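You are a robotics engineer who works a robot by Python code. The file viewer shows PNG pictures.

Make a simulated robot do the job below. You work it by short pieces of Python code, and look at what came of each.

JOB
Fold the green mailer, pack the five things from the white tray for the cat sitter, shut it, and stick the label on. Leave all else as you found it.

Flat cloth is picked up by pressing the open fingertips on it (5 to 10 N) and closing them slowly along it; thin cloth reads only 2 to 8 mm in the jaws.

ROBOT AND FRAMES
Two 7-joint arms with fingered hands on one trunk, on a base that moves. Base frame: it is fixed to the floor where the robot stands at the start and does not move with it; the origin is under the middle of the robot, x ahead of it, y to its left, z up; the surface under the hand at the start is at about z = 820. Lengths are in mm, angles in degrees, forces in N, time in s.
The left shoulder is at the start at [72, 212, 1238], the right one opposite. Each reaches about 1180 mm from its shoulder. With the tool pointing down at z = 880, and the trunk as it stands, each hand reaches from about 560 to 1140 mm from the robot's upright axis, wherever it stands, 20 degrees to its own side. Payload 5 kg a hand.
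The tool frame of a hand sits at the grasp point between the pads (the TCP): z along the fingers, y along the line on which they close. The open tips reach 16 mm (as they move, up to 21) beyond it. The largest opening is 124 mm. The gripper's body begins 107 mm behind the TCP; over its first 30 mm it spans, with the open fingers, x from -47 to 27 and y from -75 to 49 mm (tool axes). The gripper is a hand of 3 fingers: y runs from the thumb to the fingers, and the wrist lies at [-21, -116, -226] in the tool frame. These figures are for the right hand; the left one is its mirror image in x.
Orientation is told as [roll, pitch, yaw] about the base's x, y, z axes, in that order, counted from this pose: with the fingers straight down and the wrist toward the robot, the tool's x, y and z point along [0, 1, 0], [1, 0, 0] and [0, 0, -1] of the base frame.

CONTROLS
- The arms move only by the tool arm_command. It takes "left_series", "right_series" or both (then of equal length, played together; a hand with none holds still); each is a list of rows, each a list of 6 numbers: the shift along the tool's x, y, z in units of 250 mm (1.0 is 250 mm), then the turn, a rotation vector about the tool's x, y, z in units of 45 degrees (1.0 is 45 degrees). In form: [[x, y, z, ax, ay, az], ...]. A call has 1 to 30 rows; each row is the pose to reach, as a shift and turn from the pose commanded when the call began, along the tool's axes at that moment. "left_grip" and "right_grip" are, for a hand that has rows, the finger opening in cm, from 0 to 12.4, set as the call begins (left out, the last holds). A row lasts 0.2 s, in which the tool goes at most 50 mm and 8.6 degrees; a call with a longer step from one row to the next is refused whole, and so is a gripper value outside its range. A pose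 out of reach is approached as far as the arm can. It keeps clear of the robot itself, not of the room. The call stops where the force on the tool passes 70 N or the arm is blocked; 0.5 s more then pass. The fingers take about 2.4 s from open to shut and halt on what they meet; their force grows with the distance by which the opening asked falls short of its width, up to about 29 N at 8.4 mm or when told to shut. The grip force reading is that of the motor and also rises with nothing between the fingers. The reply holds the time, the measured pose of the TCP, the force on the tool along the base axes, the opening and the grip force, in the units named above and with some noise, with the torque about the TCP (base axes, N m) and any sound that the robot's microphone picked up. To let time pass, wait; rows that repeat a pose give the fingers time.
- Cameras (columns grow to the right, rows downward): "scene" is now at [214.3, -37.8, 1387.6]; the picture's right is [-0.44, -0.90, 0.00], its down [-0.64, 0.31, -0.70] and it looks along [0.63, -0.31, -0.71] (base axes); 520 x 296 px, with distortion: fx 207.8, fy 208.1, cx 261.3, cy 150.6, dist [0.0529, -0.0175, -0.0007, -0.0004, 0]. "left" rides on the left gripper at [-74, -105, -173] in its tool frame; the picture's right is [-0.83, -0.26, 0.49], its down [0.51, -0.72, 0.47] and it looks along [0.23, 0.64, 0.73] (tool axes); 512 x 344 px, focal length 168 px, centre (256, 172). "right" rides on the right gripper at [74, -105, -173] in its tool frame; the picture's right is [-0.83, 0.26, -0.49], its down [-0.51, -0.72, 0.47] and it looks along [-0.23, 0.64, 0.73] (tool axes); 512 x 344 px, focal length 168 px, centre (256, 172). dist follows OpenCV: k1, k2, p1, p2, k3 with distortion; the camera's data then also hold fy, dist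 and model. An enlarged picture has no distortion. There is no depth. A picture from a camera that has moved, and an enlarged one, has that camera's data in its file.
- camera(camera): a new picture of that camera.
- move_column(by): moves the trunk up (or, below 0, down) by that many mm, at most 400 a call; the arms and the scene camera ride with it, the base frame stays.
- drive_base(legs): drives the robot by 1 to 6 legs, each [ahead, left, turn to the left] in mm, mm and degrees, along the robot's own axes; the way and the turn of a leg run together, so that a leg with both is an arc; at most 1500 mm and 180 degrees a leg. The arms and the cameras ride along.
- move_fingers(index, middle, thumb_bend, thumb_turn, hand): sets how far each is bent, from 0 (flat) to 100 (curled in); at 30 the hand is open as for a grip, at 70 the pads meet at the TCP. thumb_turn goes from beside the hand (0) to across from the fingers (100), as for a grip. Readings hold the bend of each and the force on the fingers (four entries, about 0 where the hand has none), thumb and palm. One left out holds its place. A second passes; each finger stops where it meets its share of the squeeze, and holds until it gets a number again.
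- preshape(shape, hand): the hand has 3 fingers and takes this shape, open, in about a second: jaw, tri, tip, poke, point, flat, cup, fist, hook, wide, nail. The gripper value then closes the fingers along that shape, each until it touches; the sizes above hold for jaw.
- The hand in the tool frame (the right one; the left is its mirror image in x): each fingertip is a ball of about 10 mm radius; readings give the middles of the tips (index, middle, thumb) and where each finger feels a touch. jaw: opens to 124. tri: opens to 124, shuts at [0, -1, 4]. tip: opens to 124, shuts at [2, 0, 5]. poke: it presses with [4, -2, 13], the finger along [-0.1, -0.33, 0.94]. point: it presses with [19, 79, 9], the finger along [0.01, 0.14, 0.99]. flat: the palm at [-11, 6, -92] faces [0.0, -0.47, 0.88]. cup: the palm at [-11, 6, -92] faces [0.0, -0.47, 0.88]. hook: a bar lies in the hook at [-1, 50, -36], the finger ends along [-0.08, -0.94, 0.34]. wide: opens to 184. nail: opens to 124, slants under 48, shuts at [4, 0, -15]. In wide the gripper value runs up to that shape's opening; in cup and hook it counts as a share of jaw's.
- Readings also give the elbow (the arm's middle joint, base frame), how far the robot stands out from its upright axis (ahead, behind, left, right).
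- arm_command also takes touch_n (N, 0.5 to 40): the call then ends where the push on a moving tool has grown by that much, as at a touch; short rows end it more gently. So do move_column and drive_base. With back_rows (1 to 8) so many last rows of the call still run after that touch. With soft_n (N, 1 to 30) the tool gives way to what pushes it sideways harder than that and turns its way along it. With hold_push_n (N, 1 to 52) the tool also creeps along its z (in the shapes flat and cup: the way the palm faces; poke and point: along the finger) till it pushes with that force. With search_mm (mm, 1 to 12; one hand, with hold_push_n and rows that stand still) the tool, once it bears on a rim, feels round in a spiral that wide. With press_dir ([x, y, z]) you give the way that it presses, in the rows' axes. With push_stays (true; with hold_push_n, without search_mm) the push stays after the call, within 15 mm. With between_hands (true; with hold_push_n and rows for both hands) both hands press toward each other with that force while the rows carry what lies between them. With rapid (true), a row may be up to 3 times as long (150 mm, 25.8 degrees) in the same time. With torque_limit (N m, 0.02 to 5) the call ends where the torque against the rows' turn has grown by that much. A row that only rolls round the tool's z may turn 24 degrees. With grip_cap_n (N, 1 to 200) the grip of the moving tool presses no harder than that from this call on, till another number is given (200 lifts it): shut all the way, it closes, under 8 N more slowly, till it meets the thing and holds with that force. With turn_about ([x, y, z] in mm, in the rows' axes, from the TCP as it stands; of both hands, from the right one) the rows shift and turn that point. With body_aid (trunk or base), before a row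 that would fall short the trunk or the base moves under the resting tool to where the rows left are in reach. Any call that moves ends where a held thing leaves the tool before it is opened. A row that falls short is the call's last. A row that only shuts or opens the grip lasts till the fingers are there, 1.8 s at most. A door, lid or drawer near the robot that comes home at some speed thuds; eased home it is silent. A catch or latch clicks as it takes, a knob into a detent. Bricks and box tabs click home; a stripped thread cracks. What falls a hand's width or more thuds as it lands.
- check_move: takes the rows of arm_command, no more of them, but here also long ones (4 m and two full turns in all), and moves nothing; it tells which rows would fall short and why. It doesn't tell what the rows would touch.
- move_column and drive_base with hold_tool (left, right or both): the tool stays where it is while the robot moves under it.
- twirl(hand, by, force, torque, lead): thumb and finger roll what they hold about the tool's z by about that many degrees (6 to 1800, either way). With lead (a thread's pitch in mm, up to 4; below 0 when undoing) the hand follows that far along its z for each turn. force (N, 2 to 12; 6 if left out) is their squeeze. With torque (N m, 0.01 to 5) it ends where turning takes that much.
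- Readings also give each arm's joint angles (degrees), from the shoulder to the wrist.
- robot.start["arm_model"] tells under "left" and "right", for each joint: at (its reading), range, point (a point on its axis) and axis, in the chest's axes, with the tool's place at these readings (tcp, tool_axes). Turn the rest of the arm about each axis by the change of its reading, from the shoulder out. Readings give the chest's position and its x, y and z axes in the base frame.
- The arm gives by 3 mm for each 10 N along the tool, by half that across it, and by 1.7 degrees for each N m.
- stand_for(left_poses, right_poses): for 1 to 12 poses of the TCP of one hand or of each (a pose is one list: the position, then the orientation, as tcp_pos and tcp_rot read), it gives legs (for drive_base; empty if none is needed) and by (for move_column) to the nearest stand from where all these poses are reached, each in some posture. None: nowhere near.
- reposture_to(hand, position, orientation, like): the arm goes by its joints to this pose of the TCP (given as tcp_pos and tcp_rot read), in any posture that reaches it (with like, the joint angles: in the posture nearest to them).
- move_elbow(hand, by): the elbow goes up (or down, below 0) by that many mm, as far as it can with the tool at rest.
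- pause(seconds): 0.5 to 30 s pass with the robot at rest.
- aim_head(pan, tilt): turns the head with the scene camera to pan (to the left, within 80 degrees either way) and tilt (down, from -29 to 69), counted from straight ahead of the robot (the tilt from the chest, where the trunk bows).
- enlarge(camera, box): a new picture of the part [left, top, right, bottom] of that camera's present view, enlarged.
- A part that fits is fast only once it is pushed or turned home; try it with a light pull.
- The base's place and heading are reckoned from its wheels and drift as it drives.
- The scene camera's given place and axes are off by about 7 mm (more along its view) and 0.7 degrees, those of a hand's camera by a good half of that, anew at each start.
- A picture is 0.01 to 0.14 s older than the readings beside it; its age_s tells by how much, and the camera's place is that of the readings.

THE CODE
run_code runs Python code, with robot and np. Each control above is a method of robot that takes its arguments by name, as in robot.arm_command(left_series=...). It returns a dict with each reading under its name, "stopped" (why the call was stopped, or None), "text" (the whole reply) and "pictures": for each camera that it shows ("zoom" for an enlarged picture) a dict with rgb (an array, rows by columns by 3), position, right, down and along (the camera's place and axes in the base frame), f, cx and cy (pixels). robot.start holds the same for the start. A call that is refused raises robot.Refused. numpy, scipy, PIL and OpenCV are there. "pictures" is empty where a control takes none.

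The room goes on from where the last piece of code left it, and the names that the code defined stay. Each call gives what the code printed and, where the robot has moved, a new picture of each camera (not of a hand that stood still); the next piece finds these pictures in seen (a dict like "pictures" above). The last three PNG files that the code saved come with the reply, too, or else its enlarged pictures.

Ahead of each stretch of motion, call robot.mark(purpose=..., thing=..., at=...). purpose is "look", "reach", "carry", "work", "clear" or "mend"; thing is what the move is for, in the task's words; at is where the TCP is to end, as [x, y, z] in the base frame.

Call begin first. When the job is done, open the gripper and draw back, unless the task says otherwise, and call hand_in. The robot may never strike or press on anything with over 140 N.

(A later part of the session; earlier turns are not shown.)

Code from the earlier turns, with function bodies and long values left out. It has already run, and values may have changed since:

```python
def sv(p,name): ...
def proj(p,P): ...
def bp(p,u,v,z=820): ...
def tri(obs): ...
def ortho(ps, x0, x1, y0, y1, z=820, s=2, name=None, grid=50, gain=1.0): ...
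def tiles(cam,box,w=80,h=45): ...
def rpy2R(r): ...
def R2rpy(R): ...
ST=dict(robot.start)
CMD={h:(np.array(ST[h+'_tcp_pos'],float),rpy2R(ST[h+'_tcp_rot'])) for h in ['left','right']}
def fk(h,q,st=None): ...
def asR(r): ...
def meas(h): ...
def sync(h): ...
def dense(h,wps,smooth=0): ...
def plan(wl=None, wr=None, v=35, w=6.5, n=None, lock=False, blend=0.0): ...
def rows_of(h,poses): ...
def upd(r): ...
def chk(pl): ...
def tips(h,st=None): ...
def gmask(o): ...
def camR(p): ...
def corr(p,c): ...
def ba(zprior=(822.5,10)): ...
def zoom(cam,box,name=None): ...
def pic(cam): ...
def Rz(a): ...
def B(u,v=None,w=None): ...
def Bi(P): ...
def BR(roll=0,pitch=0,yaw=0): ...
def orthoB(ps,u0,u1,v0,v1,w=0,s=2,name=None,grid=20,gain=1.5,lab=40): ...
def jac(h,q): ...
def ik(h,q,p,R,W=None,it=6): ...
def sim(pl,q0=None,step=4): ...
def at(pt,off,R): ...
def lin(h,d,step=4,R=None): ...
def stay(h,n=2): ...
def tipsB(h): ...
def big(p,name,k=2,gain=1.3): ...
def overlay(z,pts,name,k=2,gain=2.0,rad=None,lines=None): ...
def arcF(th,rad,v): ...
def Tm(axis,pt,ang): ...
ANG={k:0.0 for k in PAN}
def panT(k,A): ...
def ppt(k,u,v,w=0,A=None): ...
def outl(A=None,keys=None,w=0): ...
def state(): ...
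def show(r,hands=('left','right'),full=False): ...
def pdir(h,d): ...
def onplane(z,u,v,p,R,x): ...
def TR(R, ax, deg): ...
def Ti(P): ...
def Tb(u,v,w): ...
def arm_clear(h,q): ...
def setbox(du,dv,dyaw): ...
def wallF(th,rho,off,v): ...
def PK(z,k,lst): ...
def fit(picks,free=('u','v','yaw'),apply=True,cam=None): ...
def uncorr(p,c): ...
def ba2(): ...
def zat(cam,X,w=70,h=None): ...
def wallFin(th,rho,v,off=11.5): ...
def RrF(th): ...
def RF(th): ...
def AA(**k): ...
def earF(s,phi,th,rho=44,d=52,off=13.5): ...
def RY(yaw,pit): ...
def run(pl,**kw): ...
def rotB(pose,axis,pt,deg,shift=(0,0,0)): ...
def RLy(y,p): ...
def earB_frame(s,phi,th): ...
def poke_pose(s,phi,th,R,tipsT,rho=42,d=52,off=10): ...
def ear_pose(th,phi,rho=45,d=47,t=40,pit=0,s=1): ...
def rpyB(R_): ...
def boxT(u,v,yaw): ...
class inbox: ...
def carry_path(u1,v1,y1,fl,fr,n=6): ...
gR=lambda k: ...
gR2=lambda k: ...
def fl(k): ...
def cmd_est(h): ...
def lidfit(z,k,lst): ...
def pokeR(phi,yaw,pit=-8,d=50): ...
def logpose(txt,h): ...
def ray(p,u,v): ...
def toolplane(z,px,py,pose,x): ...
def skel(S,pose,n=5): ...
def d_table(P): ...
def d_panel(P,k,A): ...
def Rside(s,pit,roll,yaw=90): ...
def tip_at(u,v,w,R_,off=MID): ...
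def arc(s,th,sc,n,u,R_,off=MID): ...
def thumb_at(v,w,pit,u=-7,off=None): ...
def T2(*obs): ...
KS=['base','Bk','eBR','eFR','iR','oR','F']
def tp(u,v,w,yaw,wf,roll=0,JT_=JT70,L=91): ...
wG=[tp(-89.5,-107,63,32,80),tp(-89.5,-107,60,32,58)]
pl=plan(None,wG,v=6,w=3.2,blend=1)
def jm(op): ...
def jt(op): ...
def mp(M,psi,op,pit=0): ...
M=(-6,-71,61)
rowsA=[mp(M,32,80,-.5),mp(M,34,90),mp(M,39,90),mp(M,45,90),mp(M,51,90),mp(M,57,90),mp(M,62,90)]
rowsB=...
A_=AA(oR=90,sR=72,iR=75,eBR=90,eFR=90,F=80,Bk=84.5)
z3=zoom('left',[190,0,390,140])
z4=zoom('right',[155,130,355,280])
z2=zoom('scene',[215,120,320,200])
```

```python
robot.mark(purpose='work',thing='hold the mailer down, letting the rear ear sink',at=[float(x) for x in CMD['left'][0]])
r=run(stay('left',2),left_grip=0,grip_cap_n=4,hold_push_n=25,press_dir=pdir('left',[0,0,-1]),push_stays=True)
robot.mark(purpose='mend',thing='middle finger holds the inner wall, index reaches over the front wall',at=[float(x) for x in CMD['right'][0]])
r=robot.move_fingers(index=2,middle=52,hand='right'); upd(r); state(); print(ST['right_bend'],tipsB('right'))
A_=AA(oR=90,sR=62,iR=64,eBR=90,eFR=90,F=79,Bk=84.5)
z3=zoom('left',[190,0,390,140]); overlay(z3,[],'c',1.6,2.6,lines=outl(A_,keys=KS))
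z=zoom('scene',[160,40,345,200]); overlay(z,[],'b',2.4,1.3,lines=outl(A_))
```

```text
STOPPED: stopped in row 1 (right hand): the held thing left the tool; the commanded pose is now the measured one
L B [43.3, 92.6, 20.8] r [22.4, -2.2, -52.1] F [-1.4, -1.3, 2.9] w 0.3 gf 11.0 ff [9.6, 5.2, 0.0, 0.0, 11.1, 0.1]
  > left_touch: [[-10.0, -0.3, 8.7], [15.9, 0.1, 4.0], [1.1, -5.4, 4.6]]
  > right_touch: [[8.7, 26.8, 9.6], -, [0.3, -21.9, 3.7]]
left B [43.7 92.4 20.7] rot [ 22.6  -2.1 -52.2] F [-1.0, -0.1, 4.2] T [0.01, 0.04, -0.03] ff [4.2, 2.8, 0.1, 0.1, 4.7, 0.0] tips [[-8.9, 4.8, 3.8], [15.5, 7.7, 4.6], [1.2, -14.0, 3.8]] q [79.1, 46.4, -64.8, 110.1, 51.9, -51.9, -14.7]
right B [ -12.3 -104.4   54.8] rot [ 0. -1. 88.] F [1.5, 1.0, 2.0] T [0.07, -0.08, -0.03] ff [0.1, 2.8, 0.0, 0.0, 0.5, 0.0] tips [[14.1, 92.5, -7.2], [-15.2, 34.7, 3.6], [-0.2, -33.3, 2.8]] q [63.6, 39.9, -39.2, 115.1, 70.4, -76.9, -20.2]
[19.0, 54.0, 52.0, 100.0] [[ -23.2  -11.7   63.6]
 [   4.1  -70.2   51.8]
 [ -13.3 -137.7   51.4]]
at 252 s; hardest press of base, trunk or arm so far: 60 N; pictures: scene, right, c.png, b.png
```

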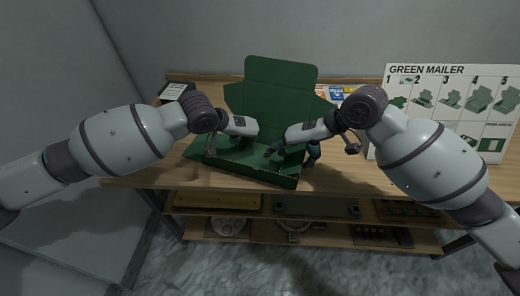

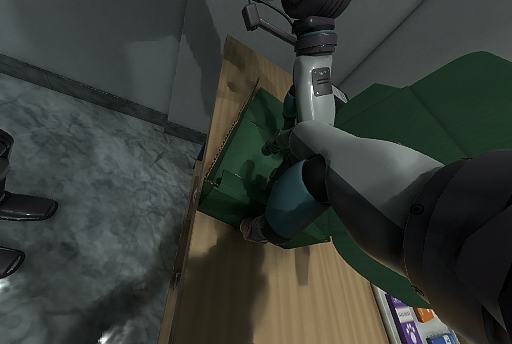

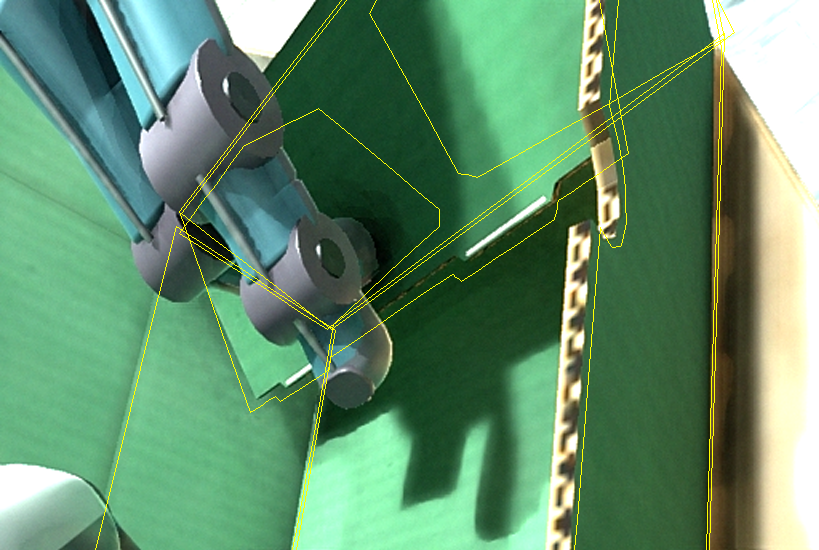

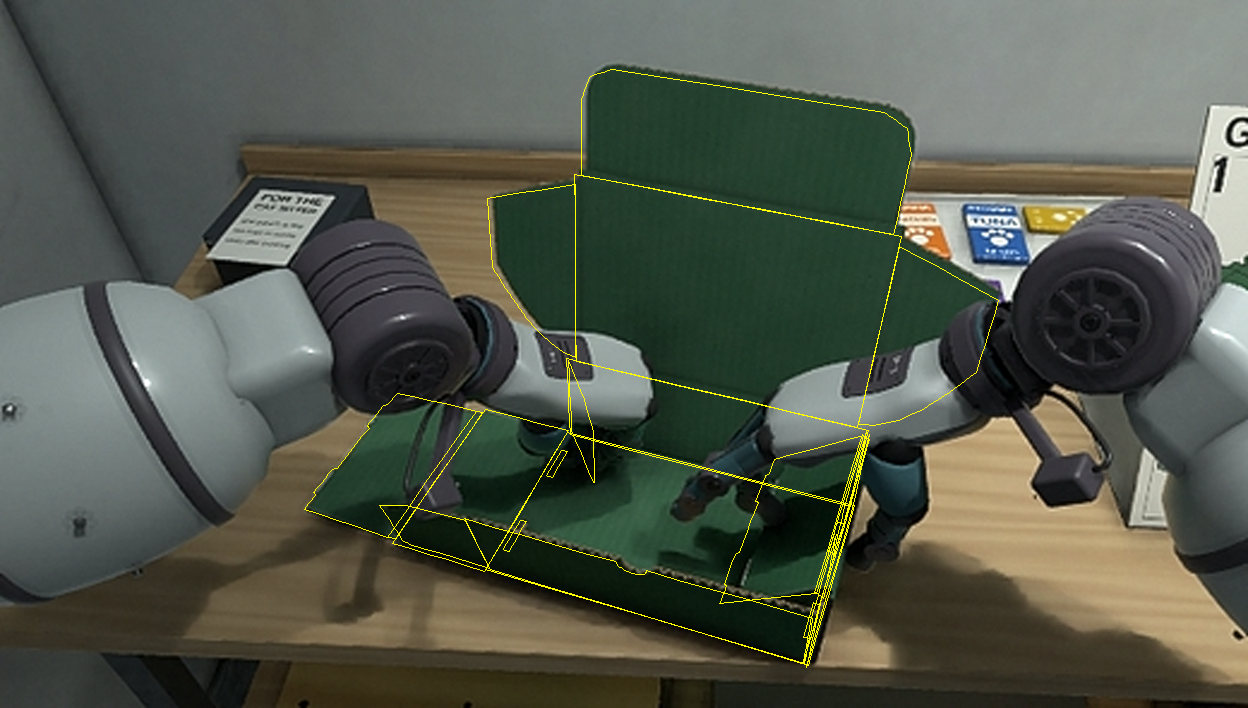

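```python
robot.mark(purpose='work',thing='hold the mailer down',at=[float(x) for x in CMD['left'][0]])
r=run(stay('left',6),hold_push_n=25,press_dir=pdir('left',[0,0,-1]),push_stays=True); state(); print(ST['right_bend'],tipsB('right'))
z2=zoom('scene',[200,120,320,200]); overlay(z2,[],'b',2,2.0,lines=outl(A_))
z4=zoom('right',[155,110,355,280]); overlay(z4,[],'a',2,2.2,lines=outl(A_,keys=KS))
```

```text
STOPPED: stopped in row 2 (right hand): the held thing left the tool; the commanded pose is now the measured one
L B [43.4, 92.2, 21.1] r [22.6, -2.0, -52.2] F [-0.9, -0.1, 2.1] w 0.3 gf 3.9 ff [3.7, 2.6, 0.1, 0.0, 4.1, 0.0]
  > left_touch: [[-12.4, 3.1, 11.2], [15.9, -0.6, 5.1], [0.7, -5.2, 5.3]]
  > right_touch: [-, [-23.6, 35.9, 16.9], [0.4, -23.4, 2.1]]
left B [43.4 92.2 21.1] rot [ 22.6  -2.  -52.2] F [-0.9, -0.1, 2.1] T [-0.06, 0.03, -0.06] ff [3.7, 2.6, 0.1, 0.0, 4.1, 0.0] tips [[-8.9, 4.8, 3.8], [15.1, 8.4, 4.6], [1.5, -13.4, 4.0]] q [79.0, 46.3, -64.7, 110.2, 52.0, -52.2, -14.6]
right B [ -12.2 -104.9   54.6] rot [ 0.  -0.9 87.9] F [0.5, 1.2, 1.1] T [0.1, -0.06, 0.04] ff [0.0, 2.2, 0.1, 0.1, 0.7, 0.0] tips [[15.8, 115.1, -25.9], [-16.8, 38.0, 6.5], [-0.2, -33.3, 2.8]] q [63.6, 39.9, -39.2, 115.2, 70.4, -77.0, -20.0]
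[3.0, 51.0, 53.0, 100.0] [[ -23.9   10.2   82.3]
 [   5.9  -67.5   48.7]
 [ -13.2 -138.2   51.3]]
at 253 s; hardest press of base, trunk or arm so far: 60 N; pictures: scene, right, b.png, a.png
```

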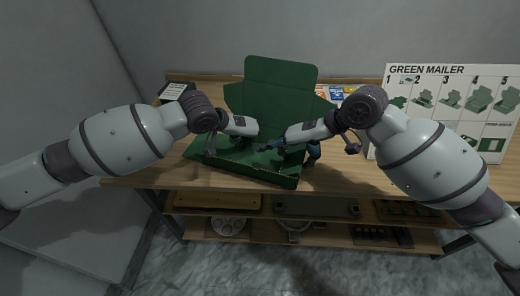

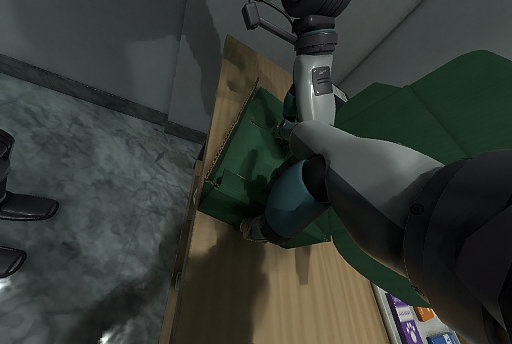

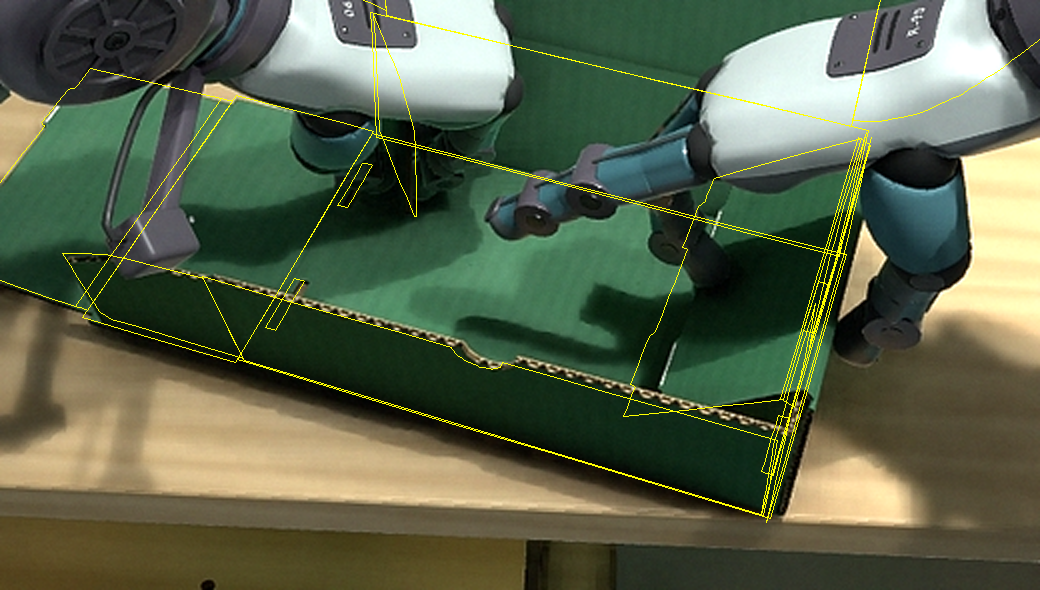

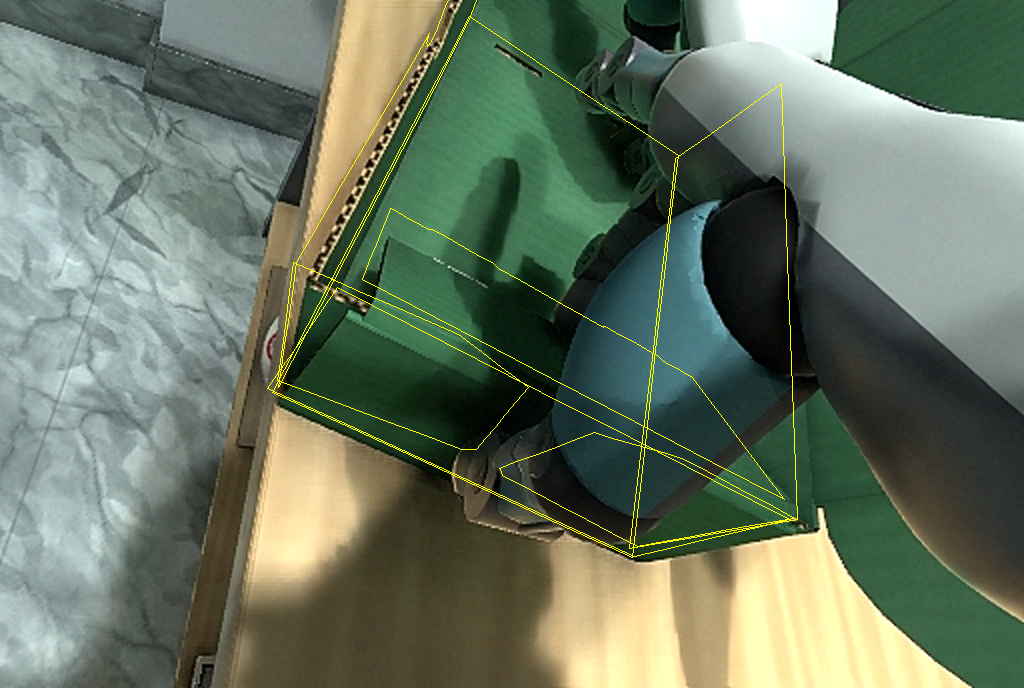

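```python
r=run(stay('left',6),hold_push_n=28,press_dir=pdir('left',[0,0,-1]),push_stays=True); state(); print(ST['right_bend'],tipsB('right'))
z2=zoom('scene',[200,120,320,200]); big(z2,'b',2,2.0)
z4=zoom('right',[155,110,355,280]); big(z4,'a',2,2.2)
```

```text
L B [44.8, 89.4, 20.0] r [22.9, -2.8, -52.1] F [0.9, -0.1, 28.4] w 0.3 gf 3.7 ff [28.0, 1.6, 0.0, 0.0, 7.5, 0.0]
  > left_touch: [[-13.0, 3.2, 13.0], [15.8, -1.6, 3.8], [0.9, -5.0, 5.5]]
  > right_touch: [-, [-22.2, 34.6, 16.6], [-0.9, -22.2, 2.1]]
left B [44.8 89.4 20. ] rot [ 22.9  -2.8 -52.1] F [0.9, -0.1, 28.4] T [-0.19, 0.04, 0.04] ff [28.0, 1.6, 0.0, 0.0, 7.5, 0.0] tips [[-7.9, 3.3, 4.1], [15.0, 7.1, 4.4], [2.1, -15.2, 4.4]] q [78.5, 46.2, -64.5, 109.9, 51.6, -51.2, -14.7]
right B [ -13.8 -107.    55.8] rot [-0.1 -1.  87.9] F [0.7, 0.4, 1.3] T [0.09, -0.03, 0.04] ff [0.0, 1.6, 0.0, 0.0, 0.7, 0.0] tips [[15.8, 115.1, -25.9], [-17.3, 37.3, 5.3], [0.3, -31.9, 1.5]] q [63.6, 40.0, -39.2, 115.1, 70.4, -76.9, -20.1]
[2.0, 51.0, 54.0, 100.0] [[ -25.5    8.1   83.7]
 [   4.8  -70.3   51.2]
 [ -15.3 -138.9   53.7]]
at 255 s; hardest press of base, trunk or arm so far: 60 N; pictures: scene, b.png, a.png
```

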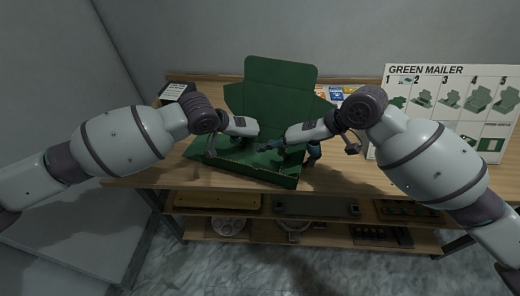

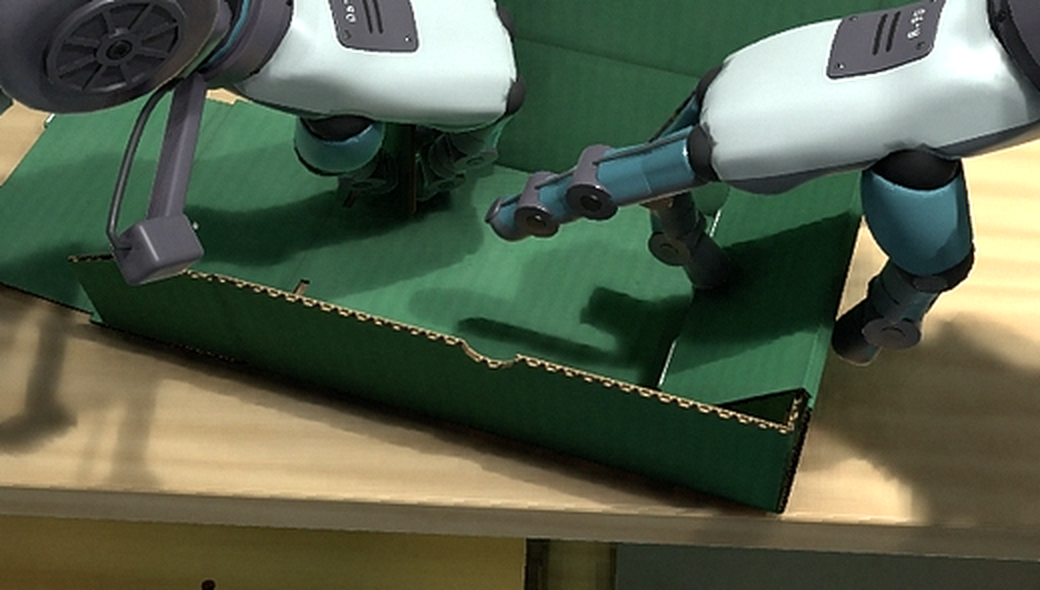

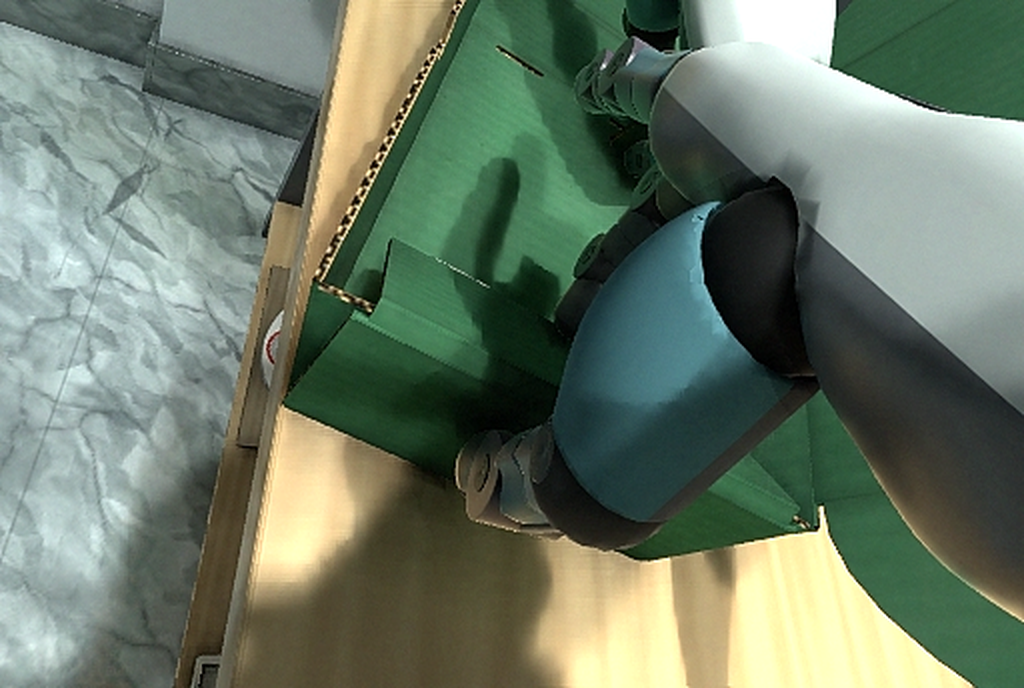

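```python
ANG.update(A_)
picks=PK(z2,2,[(781,510,'base',-78,-124),(790,428,'F',-155.5,-121),(70,258,'eFL',-137.5,193.5),(462,341,'F',-155.5,10.8),(517,357,'F',-155.5,-10.8),(236,103,'oL',79,203),(305,282,'base',-25,117.5),(808,391,'iR',-74.5,-209.5)])+PK(z4,2,[(284,403,'base',-79,-125),(317,282,'F',-155.5,-121),(640,558,'base',79,-125),(498,47,'base',-56,117.5),(543,75,'base',-25,117.5),(391,239,'iR',-72,-286.5),(368,315,'iR',-74.5,-209.5),(355,310,'oR',-79,-203),(815,530,'Bk',155.5,-121)])
x_=fit(picks,free=('u','v','yaw','F','oR','sR','iR','Bk'))
overlay(z2,[],'b',2,2.0,lines=outl()); overlay(z4,[],'a',2,2.2,lines=outl(keys=KS))
print(tipsB('right'))
```

```text
fit {'u': np.float64(1.8), 'v': np.float64(-1.7), 'yaw': np.float64(1.2), 'F': np.float64(80.1), 'oR': np.float64(89.2), 'sR': np.float64(2.7), 'iR': np.float64(127.4), 'Bk': np.float64(80.9)} res mm [1.2, 0.5, 0.7, 0.6, 1.1, 2.0, 0.7, 1.3, 2.2, 0.6, 3.1, 0.6, 0.9, 0.4, 1.7, 0.6, 0.9] 
box in table frame [-87.8 -47.1   0. ] -15.32
[[ -27.1   10.4   83.7]
 [   1.5  -68.6   51.2]
 [ -20.  -136.7   53.7]]
at 255 s; hardest press of base, trunk or arm so far: 60 N; pictures: b.png, a.png
```

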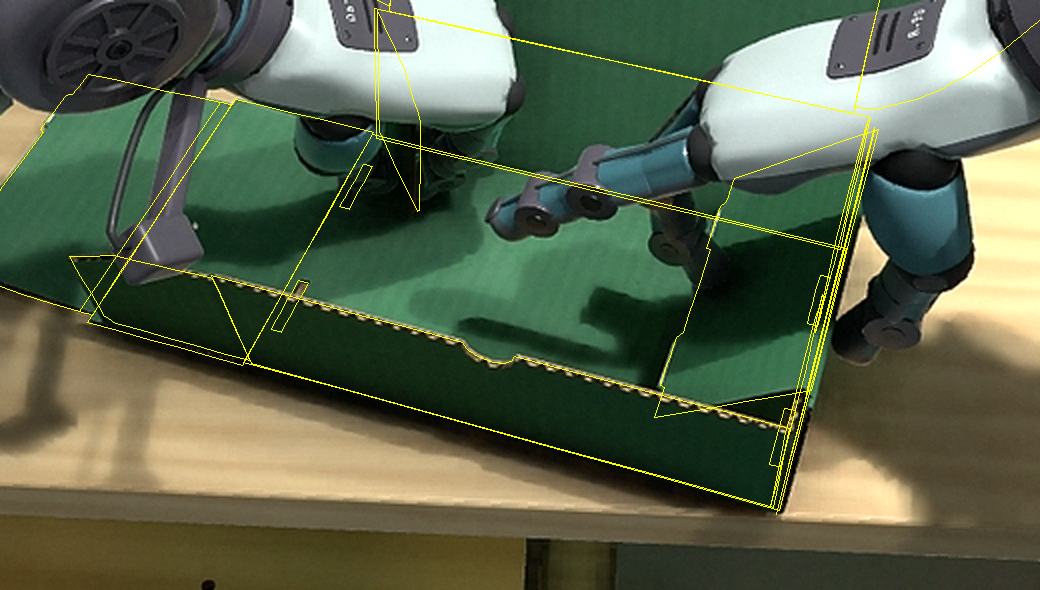

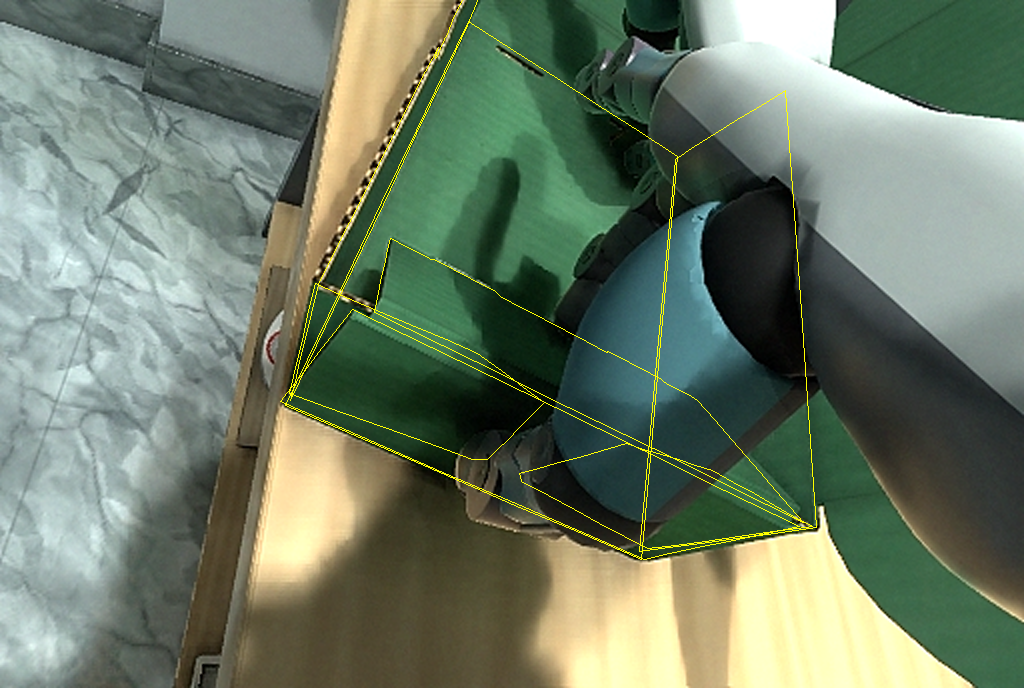

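```python
m0=meas('left'); i0=tipsB('left')[0]; print(i0)
CMD['left']=cmd_est('left')
tgt=(m0[0]+np.array([0,0,5.0]),m0[1])
pl=plan([tgt],None,n=3)
robot.mark(purpose='mend',thing='stand the back wall upright by its left ear',at=[float(x) for x in tgt[0]])
r=run(pl,left_grip=0.9,hold=1,goon=True); state(); print(tipsB('left'))
z=zoom('scene',[160,40,345,200]); overlay(z,[],'b',2.4,1.3,lines=outl())
```

```text
[42.5 83.9 13.3]
!! off left 6.9 0.7
L B [42.3, 93.3, 19.4] r [22.6, -2.2, -53.2] F [0.3, 2.7, 5.1] w 10.8 gf 0.0 ff [3.7, 0.8, 0.0, 0.0, 0.4, 0.0]
  > left_touch: [[-12.7, 8.1, 14.1], [22.9, 35.2, -0.6], [0.4, -10.9, 4.3]]
  > right_touch: [-, [-22.8, 34.9, 16.7], [1.2, -22.3, 1.6]]
left B [42.3 93.3 19.4] rot [ 22.6  -2.2 -53.2] F [0.3, 2.7, 5.1] T [-0.04, -0.04, 0.01] ff [3.7, 0.8, 0.0, 0.0, 0.4, 0.0] tips [[-7.8, 7.7, 2.9], [15.5, 11.3, 5.1], [1.9, -21.1, 3.6]] q [78.6, 46.4, -64.5, 110.3, 51.6, -52.0, -14.6]
right B [ -16.4 -102.9   55.1] rot [ 0.  -0.9 86.7] F [-1.6, -0.4, 0.9] T [0.04, -0.03, 0.04] ff [0.0, 1.6, 0.0, 0.1, 1.5, 0.0] tips [[15.8, 115.1, -25.9], [-17.3, 37.3, 5.3], [0.2, -32.2, 3.5]] q [63.6, 40.0, -39.2, 115.2, 70.4, -77.0, -20.0]
[[ 42.2  83.3  14. ]
 [ 62.1  94.   21.1]
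 [ 32.3 111.9  16. ]]
at 256 s; hardest press of base, trunk or arm so far: 60 N; pictures: scene, left, b.png
```

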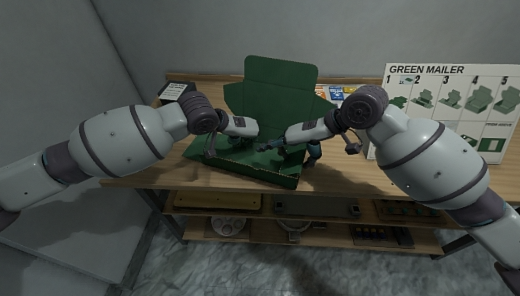

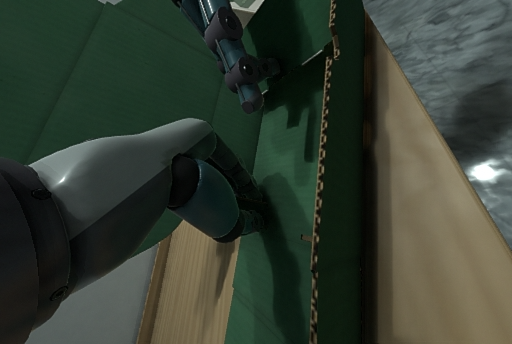

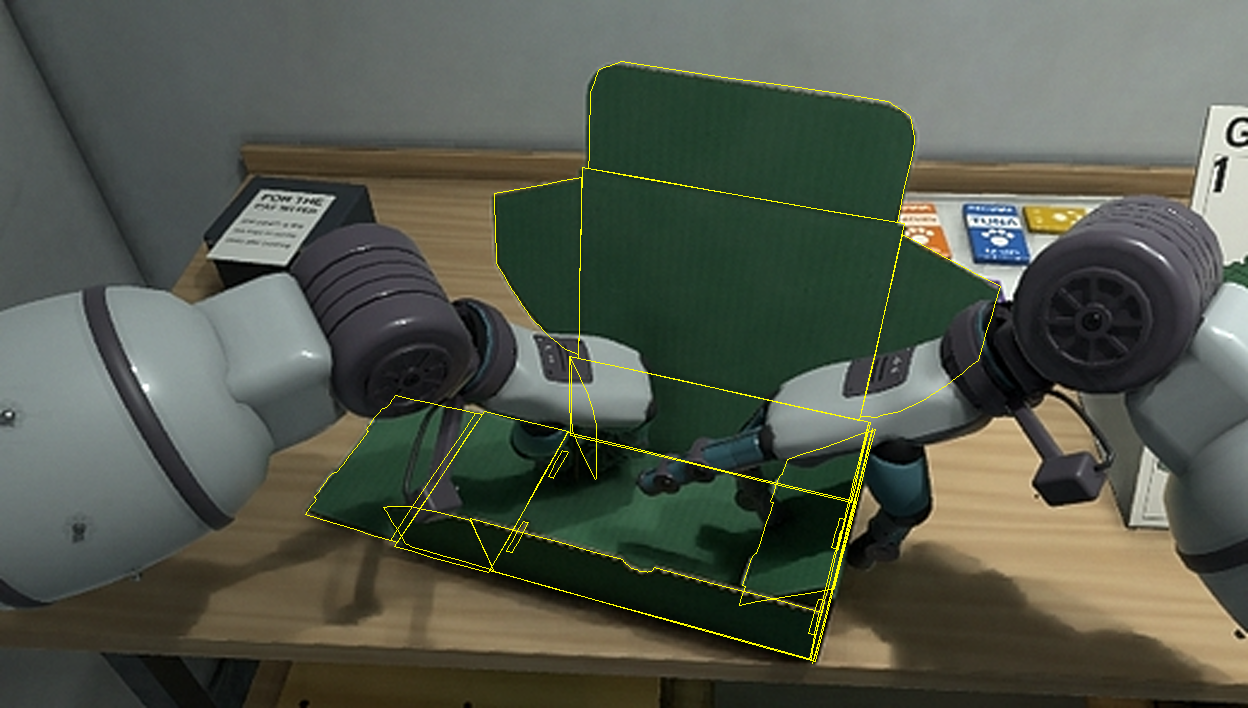

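```python
pl=lin('left',[-4.2,-2.6,6.8],step=3)
r=run(pl,hold=1,goon=True); print(tipsB('left'))
r=run(stay('left',1),left_grip=0,grip_cap_n=16); state(); print(tipsB('left'))
```

```text
L B [37.2, 88.2, 26.5] r [22.6, -2.1, -53.2] F [0.4, 1.2, -0.7] w 8.3 gf 0.0 ff [0.0, 0.0, 0.1, 0.0, 0.6, 0.1]
  > left_touch: [-, -, [-1.0, -5.7, 3.6]]
  > right_touch: [-, [-23.2, 34.9, 16.9], [1.3, -21.6, 2.4]]
[[ 40.6  73.6  18.4]
 [ 57.5  85.9  28.2]
 [ 29.2 101.4  23.5]]
L B [35.8, 87.5, 26.3] r [22.4, -2.0, -53.3] F [-0.4, -0.2, -0.1] w 4.4 gf 15.6 ff [6.7, 4.5, 0.0, 0.1, 11.1, 0.0]
  > left_touch: [[-6.8, -0.3, 3.3], [17.1, 0.8, 3.5], [-1.7, -4.6, 3.1]]
  > right_touch: [-, [-23.2, 34.5, 16.7], [0.8, -22.0, 1.8]]
left B [35.8 87.5 26.3] rot [ 22.4  -2.  -53.3] F [-0.4, -0.2, -0.1] T [0.04, 0.05, -0.07] ff [6.7, 4.5, 0.0, 0.1, 11.1, 0.0] tips [[-8.3, 6.0, 4.3], [15.3, 9.5, 4.1], [-0.1, -12.6, 1.8]] q [78.8, 46.5, -64.3, 111.7, 51.4, -53.2, -13.7]
right B [ -15.9 -103.1   54.8] rot [ 0.  -0.9 86.7] F [-0.7, -1.2, 2.8] T [0.04, -0.03, 0.06] ff [0.0, 1.7, 0.0, 0.0, 1.6, 0.0] tips [[15.8, 115.1, -25.9], [-17.3, 37.3, 5.3], [0.2, -32.2, 3.5]] q [63.6, 40.0, -39.2, 115.2, 70.4, -77.0, -20.0]
[[34.7 78.9 19.4]
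 [54.  89.3 28.7]
 [28.8 97.9 24.2]]
at 259 s; hardest press of base, trunk or arm so far: 60 N; pictures: scene, left
```

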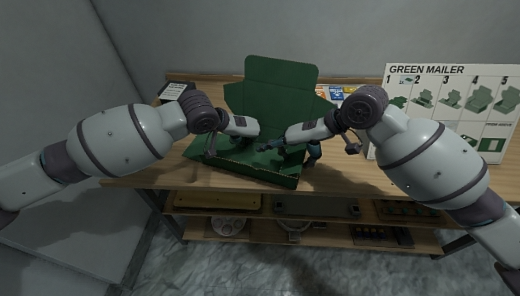

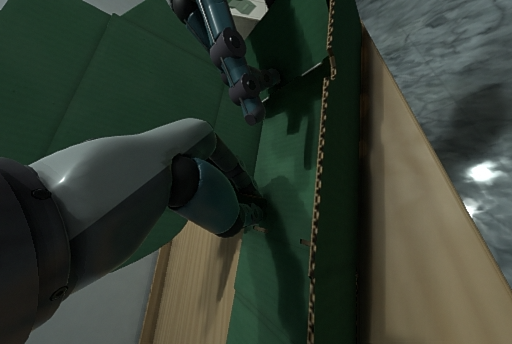

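```python
pl=lin('left',[-2.2,-0.8,-5.0],step=1.4); pl={'left':pl['left']+[pl['left'][-1]]*4}
r=run(pl,hold_push_n=28,press_dir=pdir('left',[0,0,-1]),push_stays=True); state(); print(tipsB('left'))
ANG['Bk']=88
z=zoom('scene',[160,40,345,200]); overlay(z,[],'b',2.4,1.3,lines=outl())
z4=zoom('right',[155,110,355,280]); overlay(z4,[],'a',2,2.2,lines=outl(keys=KS))
```

```text
L B [35.0, 86.3, 19.9] r [23.1, -2.9, -53.3] F [0.3, -0.1, 26.1] w 3.1 gf 16.0 ff [32.0, 4.2, 0.0, 0.0, 15.8, 0.0]
  > left_touch: [[-11.3, 2.9, 11.1], [15.2, -0.4, 3.2], [0.5, -4.7, 3.1]]
  > right_touch: [-, [-22.9, 35.2, 17.0], [0.2, -22.0, 2.2]]
left B [35.  86.3 19.9] rot [ 23.1  -2.9 -53.3] F [0.3, -0.1, 26.1] T [-0.16, -0.04, 0.0] ff [32.0, 4.2, 0.0, 0.0, 15.8, 0.0] tips [[-8.7, 5.4, 4.0], [14.9, 6.7, 4.0], [-0.2, -11.6, 3.3]] q [77.6, 46.5, -64.1, 111.6, 50.0, -51.7, -13.5]
right B [ -17.8 -103.7   55.2] rot [-0.1 -1.  86.7] F [-0.3, 0.6, 0.6] T [0.03, -0.01, 0.03] ff [0.1, 0.9, 0.0, 0.0, 0.7, 0.0] tips [[15.8, 115.1, -25.9], [-17.3, 37.3, 5.3], [0.0, -31.7, 2.4]] q [63.6, 39.9, -39.2, 115.1, 70.4, -77.0, -20.1]
[[33.3 77.9 13.1]
 [51.2 90.2 22.4]
 [29.1 96.2 16.2]]
at 261 s; hardest press of base, trunk or arm so far: 60 N; pictures: scene, left, b.png, a.png
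```

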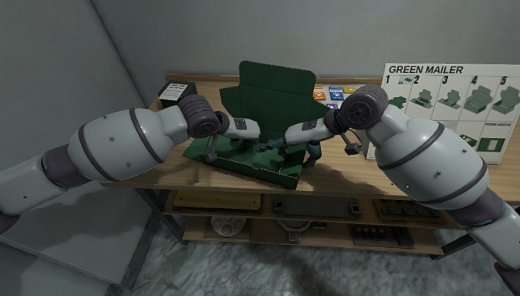

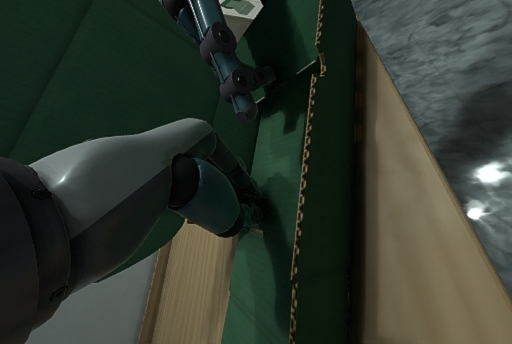

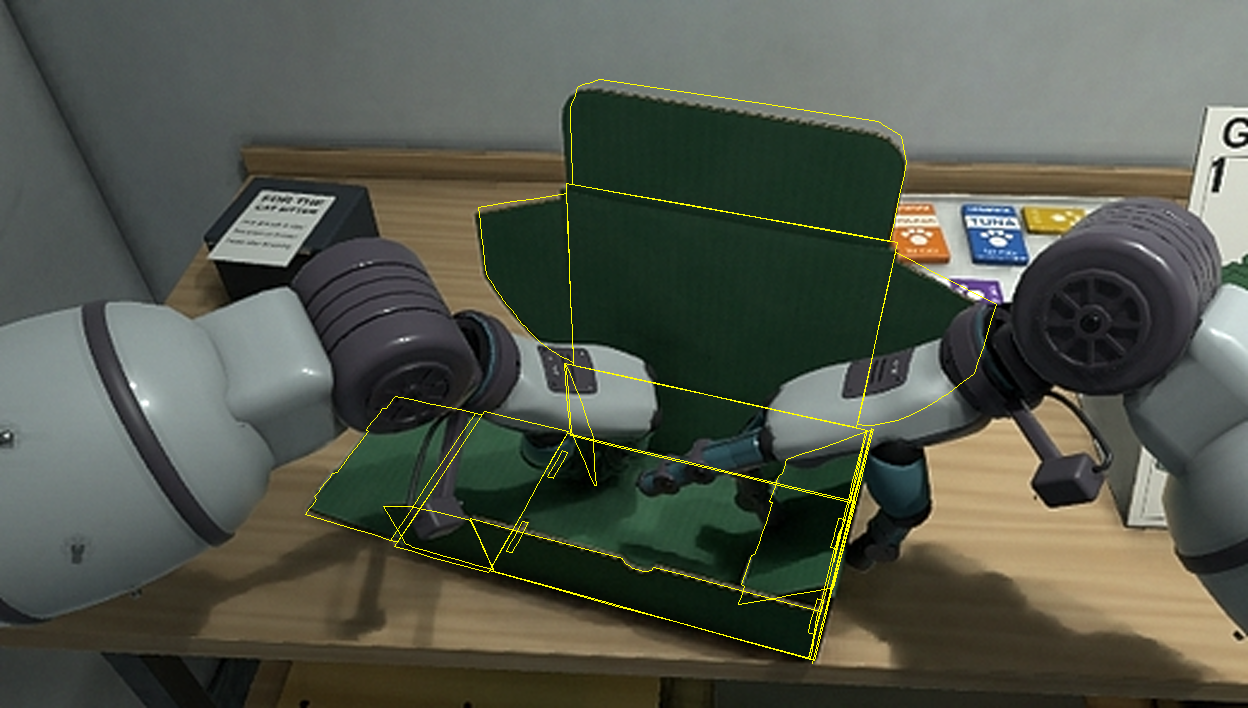

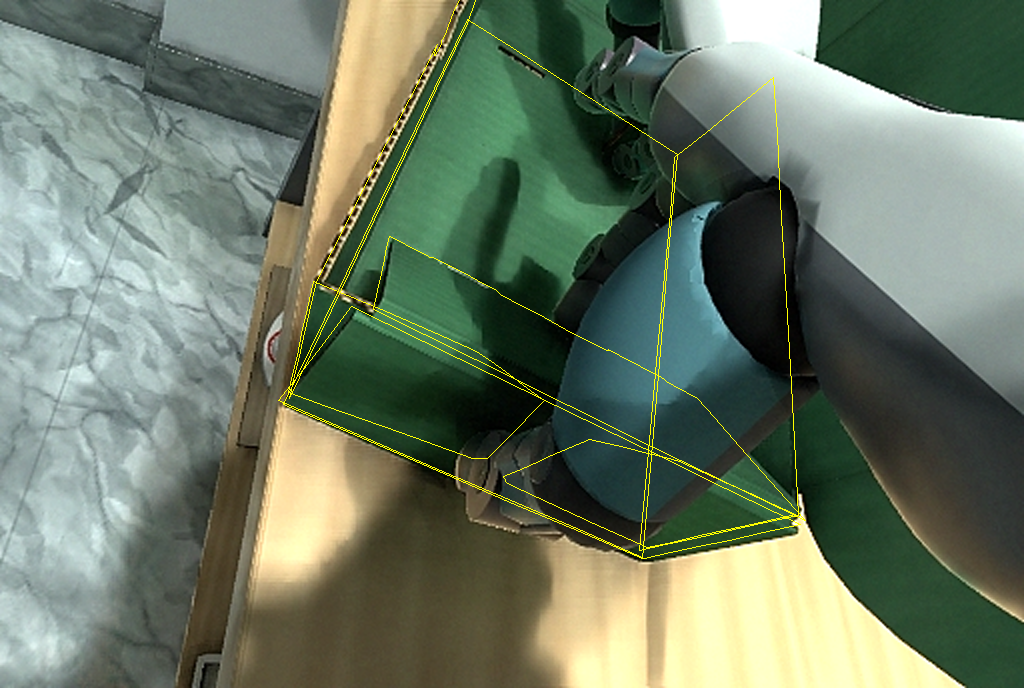

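```python
ANG['Bk']=89.5
sync('right'); TI,TM,TT=np.array(ST['right_fingertips'])
def mp2(M,psi,pit,off=None): 
    R_=RY(psi,pit); return (at(B(*M),TM if off is None else off,R_),R_)
w2=[mp2((-22,-67.5,52.5),92,-6),mp2((-58,-66.5,53),102,-8)]
pl=plan(None,w2,v=9,w=3,blend=1); sim(pl)
for pose in pl['right']: print([Bi(pose[0]+pose[1]@t).round(0).tolist() for t in (TI,TM,TT)])
robot.mark(purpose='mend',thing='reach the index over the front wall',at=[float(x) for x in w2[-1][0]])
r=run(pl,goon=True); state(); print(tipsB('right'))
z2=zoom('scene',[200,120,320,200]); overlay(z2,[],'b',2,2.0,lines=outl(keys=KS))
z4=zoom('right',[155,110,355,280]); overlay(z4,[],'a',2,2.2,lines=outl(keys=KS))
```

```text
right n 6 q [ 60.  42. -37. 117.  83. -75. -36.] elbow [-466. -575.  119.] wrist [-168. -280.  260.] {'table': 126, 'wall': 854, 'card': 213} err 0.3
[[-39.0, 9.0, 87.0], [-8.0, -67.0, 51.0], [-27.0, -136.0, 51.0]]
[[-52.0, 7.0, 90.0], [-17.0, -67.0, 52.0], [-33.0, -137.0, 49.0]]
[[-65.0, 5.0, 92.0], [-27.0, -67.0, 53.0], [-40.0, -137.0, 48.0]]
[[-78.0, 3.0, 93.0], [-37.0, -67.0, 53.0], [-47.0, -137.0, 47.0]]
[[-92.0, 0.0, 94.0], [-48.0, -67.0, 53.0], [-54.0, -137.0, 47.0]]
[[-105.0, -2.0, 95.0], [-58.0, -66.0, 53.0], [-61.0, -137.0, 46.0]]
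STOPPED: stopped in row 4 (right hand): the held thing left the tool; the commanded pose is now the measured one
R B [-31.7, -105.5, 56.0] r [-0.3, -4.4, 90.5] F [1.0, 0.2, 0.4] w 135.1 gf 0.9 ff [0.0, 1.1, 0.0, 0.0, 0.3, 0.0]
  > left_touch: [[-10.4, 3.3, 11.2], [14.2, -0.9, 3.2], [0.2, -4.2, 2.6]]
  > right_touch: [-, [-19.5, 33.7, 16.6], -]
R B [-67.2, -106.9, 53.3] r [-0.3, -8.0, 101.9] F [0.6, 1.9, 0.2] w 135.1 gf 0.3 ff [0.0, 1.0, 0.0, 0.0, 0.0, 0.0]
  > left_touch: [[-11.3, 3.1, 11.1], [15.3, -1.7, 3.3], [0.1, -5.3, 2.6]]
  > right_touch: [-, [-11.5, 35.1, 17.2], -]
left B [35.2 86.1 19.8] rot [ 23.1  -2.9 -53.3] F [0.5, 0.8, 28.2] T [-0.13, -0.02, 0.04] ff [33.9, 3.8, 0.0, 0.1, 16.7, 0.0] tips [[-8.7, 5.4, 4.0], [14.9, 6.7, 4.0], [-0.2, -11.6, 3.3]] q [77.6, 46.4, -64.1, 111.6, 49.9, -51.7, -13.5]
right B [ -67.2 -106.9   53.3] rot [ -0.3  -8.  101.9] F [0.6, 1.9, 0.2] T [0.04, -0.02, 0.02] ff [0.0, 1.0, 0.0, 0.0, 0.0, 0.0] tips [[16.5, 114.6, -25.5], [-17.3, 37.3, 5.3], [0.2, -31.6, 2.9]] q [59.3, 41.9, -37.3, 117.1, 82.5, -74.5, -36.5]
[[-106.2   -2.7   94.4]
 [ -58.   -66.5   53.3]
 [ -61.  -137.1   46. ]]
at 263 s; hardest press of base, trunk or arm so far: 60 N; pictures: scene, right, b.png, a.png
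```

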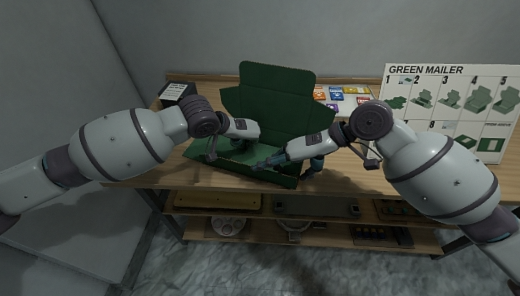

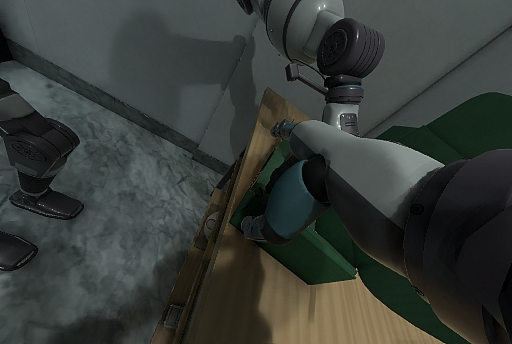

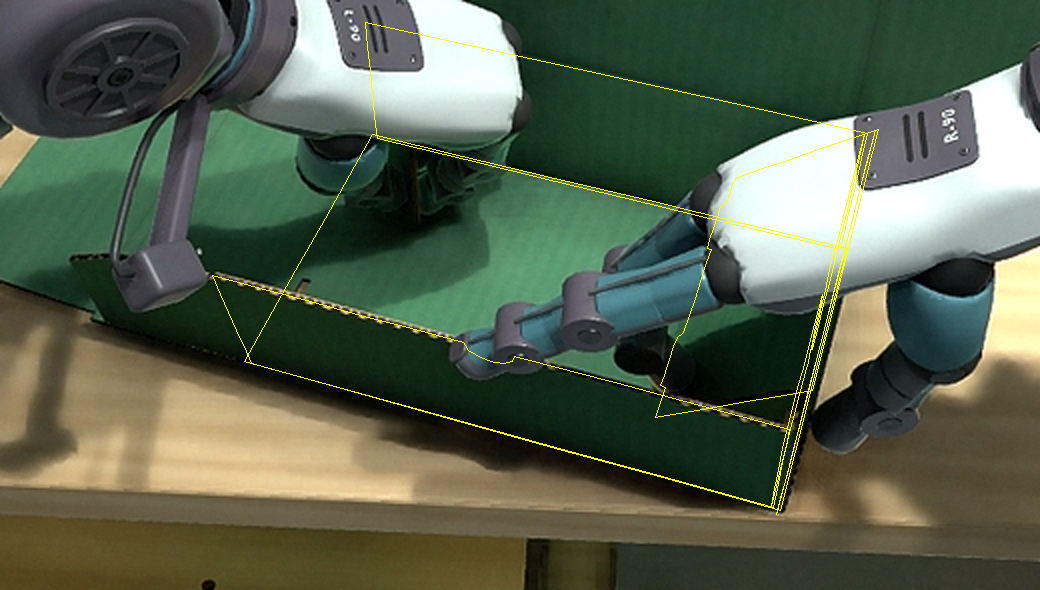

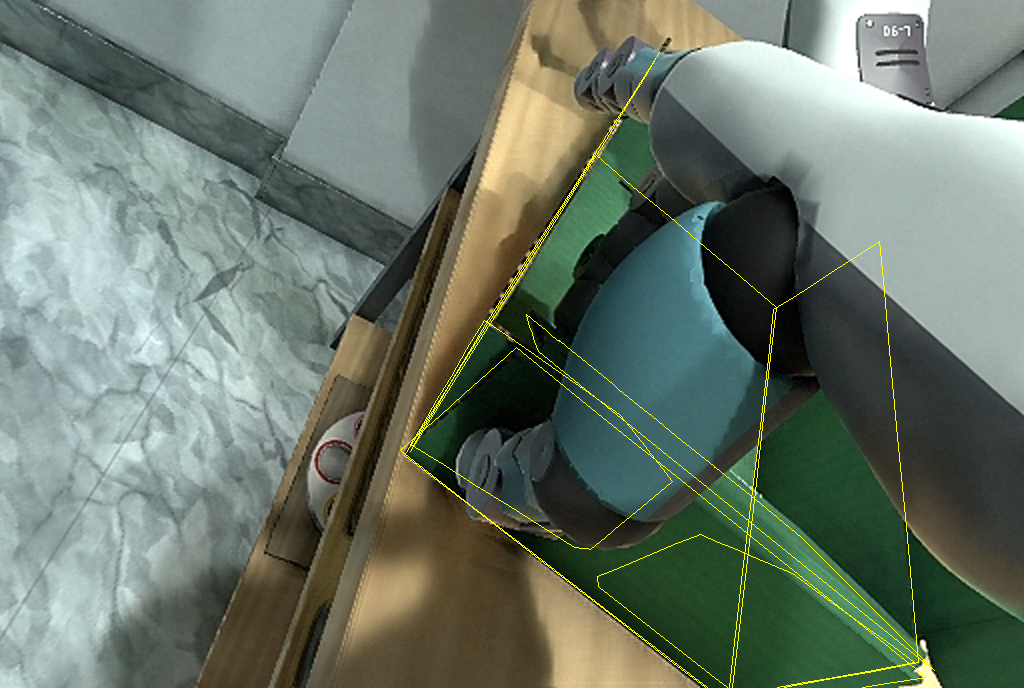

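```python
robot.mark(purpose='work',thing='stand the front wall upright with the index',at=[float(x) for x in CMD['right'][0]])
r=robot.move_fingers(index=31,hand='right'); upd(r); show(r,('right',)); state(); print(ST['right_bend'],tipsB('right'))
A_=AA(F=88)
z2=zoom('scene',[200,120,320,200]); overlay(z2,[],'b',2,2.0,lines=outl(A_,keys=KS))
z4=zoom('right',[155,110,355,280]); overlay(z4,[],'a',2,2.2,lines=outl(A_,keys=KS))
z3=zoom('left',[190,0,390,140]); overlay(z3,[],'c',1.6,2.6,lines=outl(A_,keys=KS))
```

```text
R B [-67.4, -106.4, 53.8] r [-0.2, -8.0, 101.9] F [-1.2, -0.1, 1.6] w 108.6 gf 1.1 ff [0.9, 1.0, 0.1, 0.0, 0.5, 0.0]
  > left_touch: [[-10.6, 2.6, 11.2], [15.0, -0.9, 2.9], [0.7, -5.0, 3.3]]
  > right_touch: [[1.3, 86.4, -12.3], [-12.3, 34.5, 17.5], [-2.4, -21.2, 2.5]]
left B [35.2 86.1 19.8] rot [ 23.1  -2.9 -53.3] F [1.6, 1.5, 26.9] T [-0.16, -0.05, 0.02] ff [33.4, 3.8, 0.1, 0.1, 16.3, 0.0] tips [[-8.7, 5.4, 4.0], [14.9, 6.7, 4.0], [-0.2, -11.6, 3.3]] q [77.6, 46.4, -64.1, 111.5, 49.9, -51.8, -13.5]
right B [ -67.4 -106.4   53.8] rot [ -0.2  -8.  101.9] F [-1.2, -0.1, 1.6] T [0.08, -0.04, 0.08] ff [0.9, 1.0, 0.1, 0.0, 0.5, 0.0] tips [[8.9, 91.3, -6.8], [-16.0, 35.7, 6.1], [0.2, -31.6, 2.9]] q [59.4, 41.9, -37.3, 117.0, 82.6, -74.6, -36.5]
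[18.0, 52.0, 55.0, 100.0] [[ -94.6  -20.7   73.2]
 [ -59.2  -67.7   52.8]
 [ -61.2 -136.7   46.5]]
at 265 s; hardest press of base, trunk or arm so far: 60 N; pictures: scene, right, b.png, a.png, c.png
```

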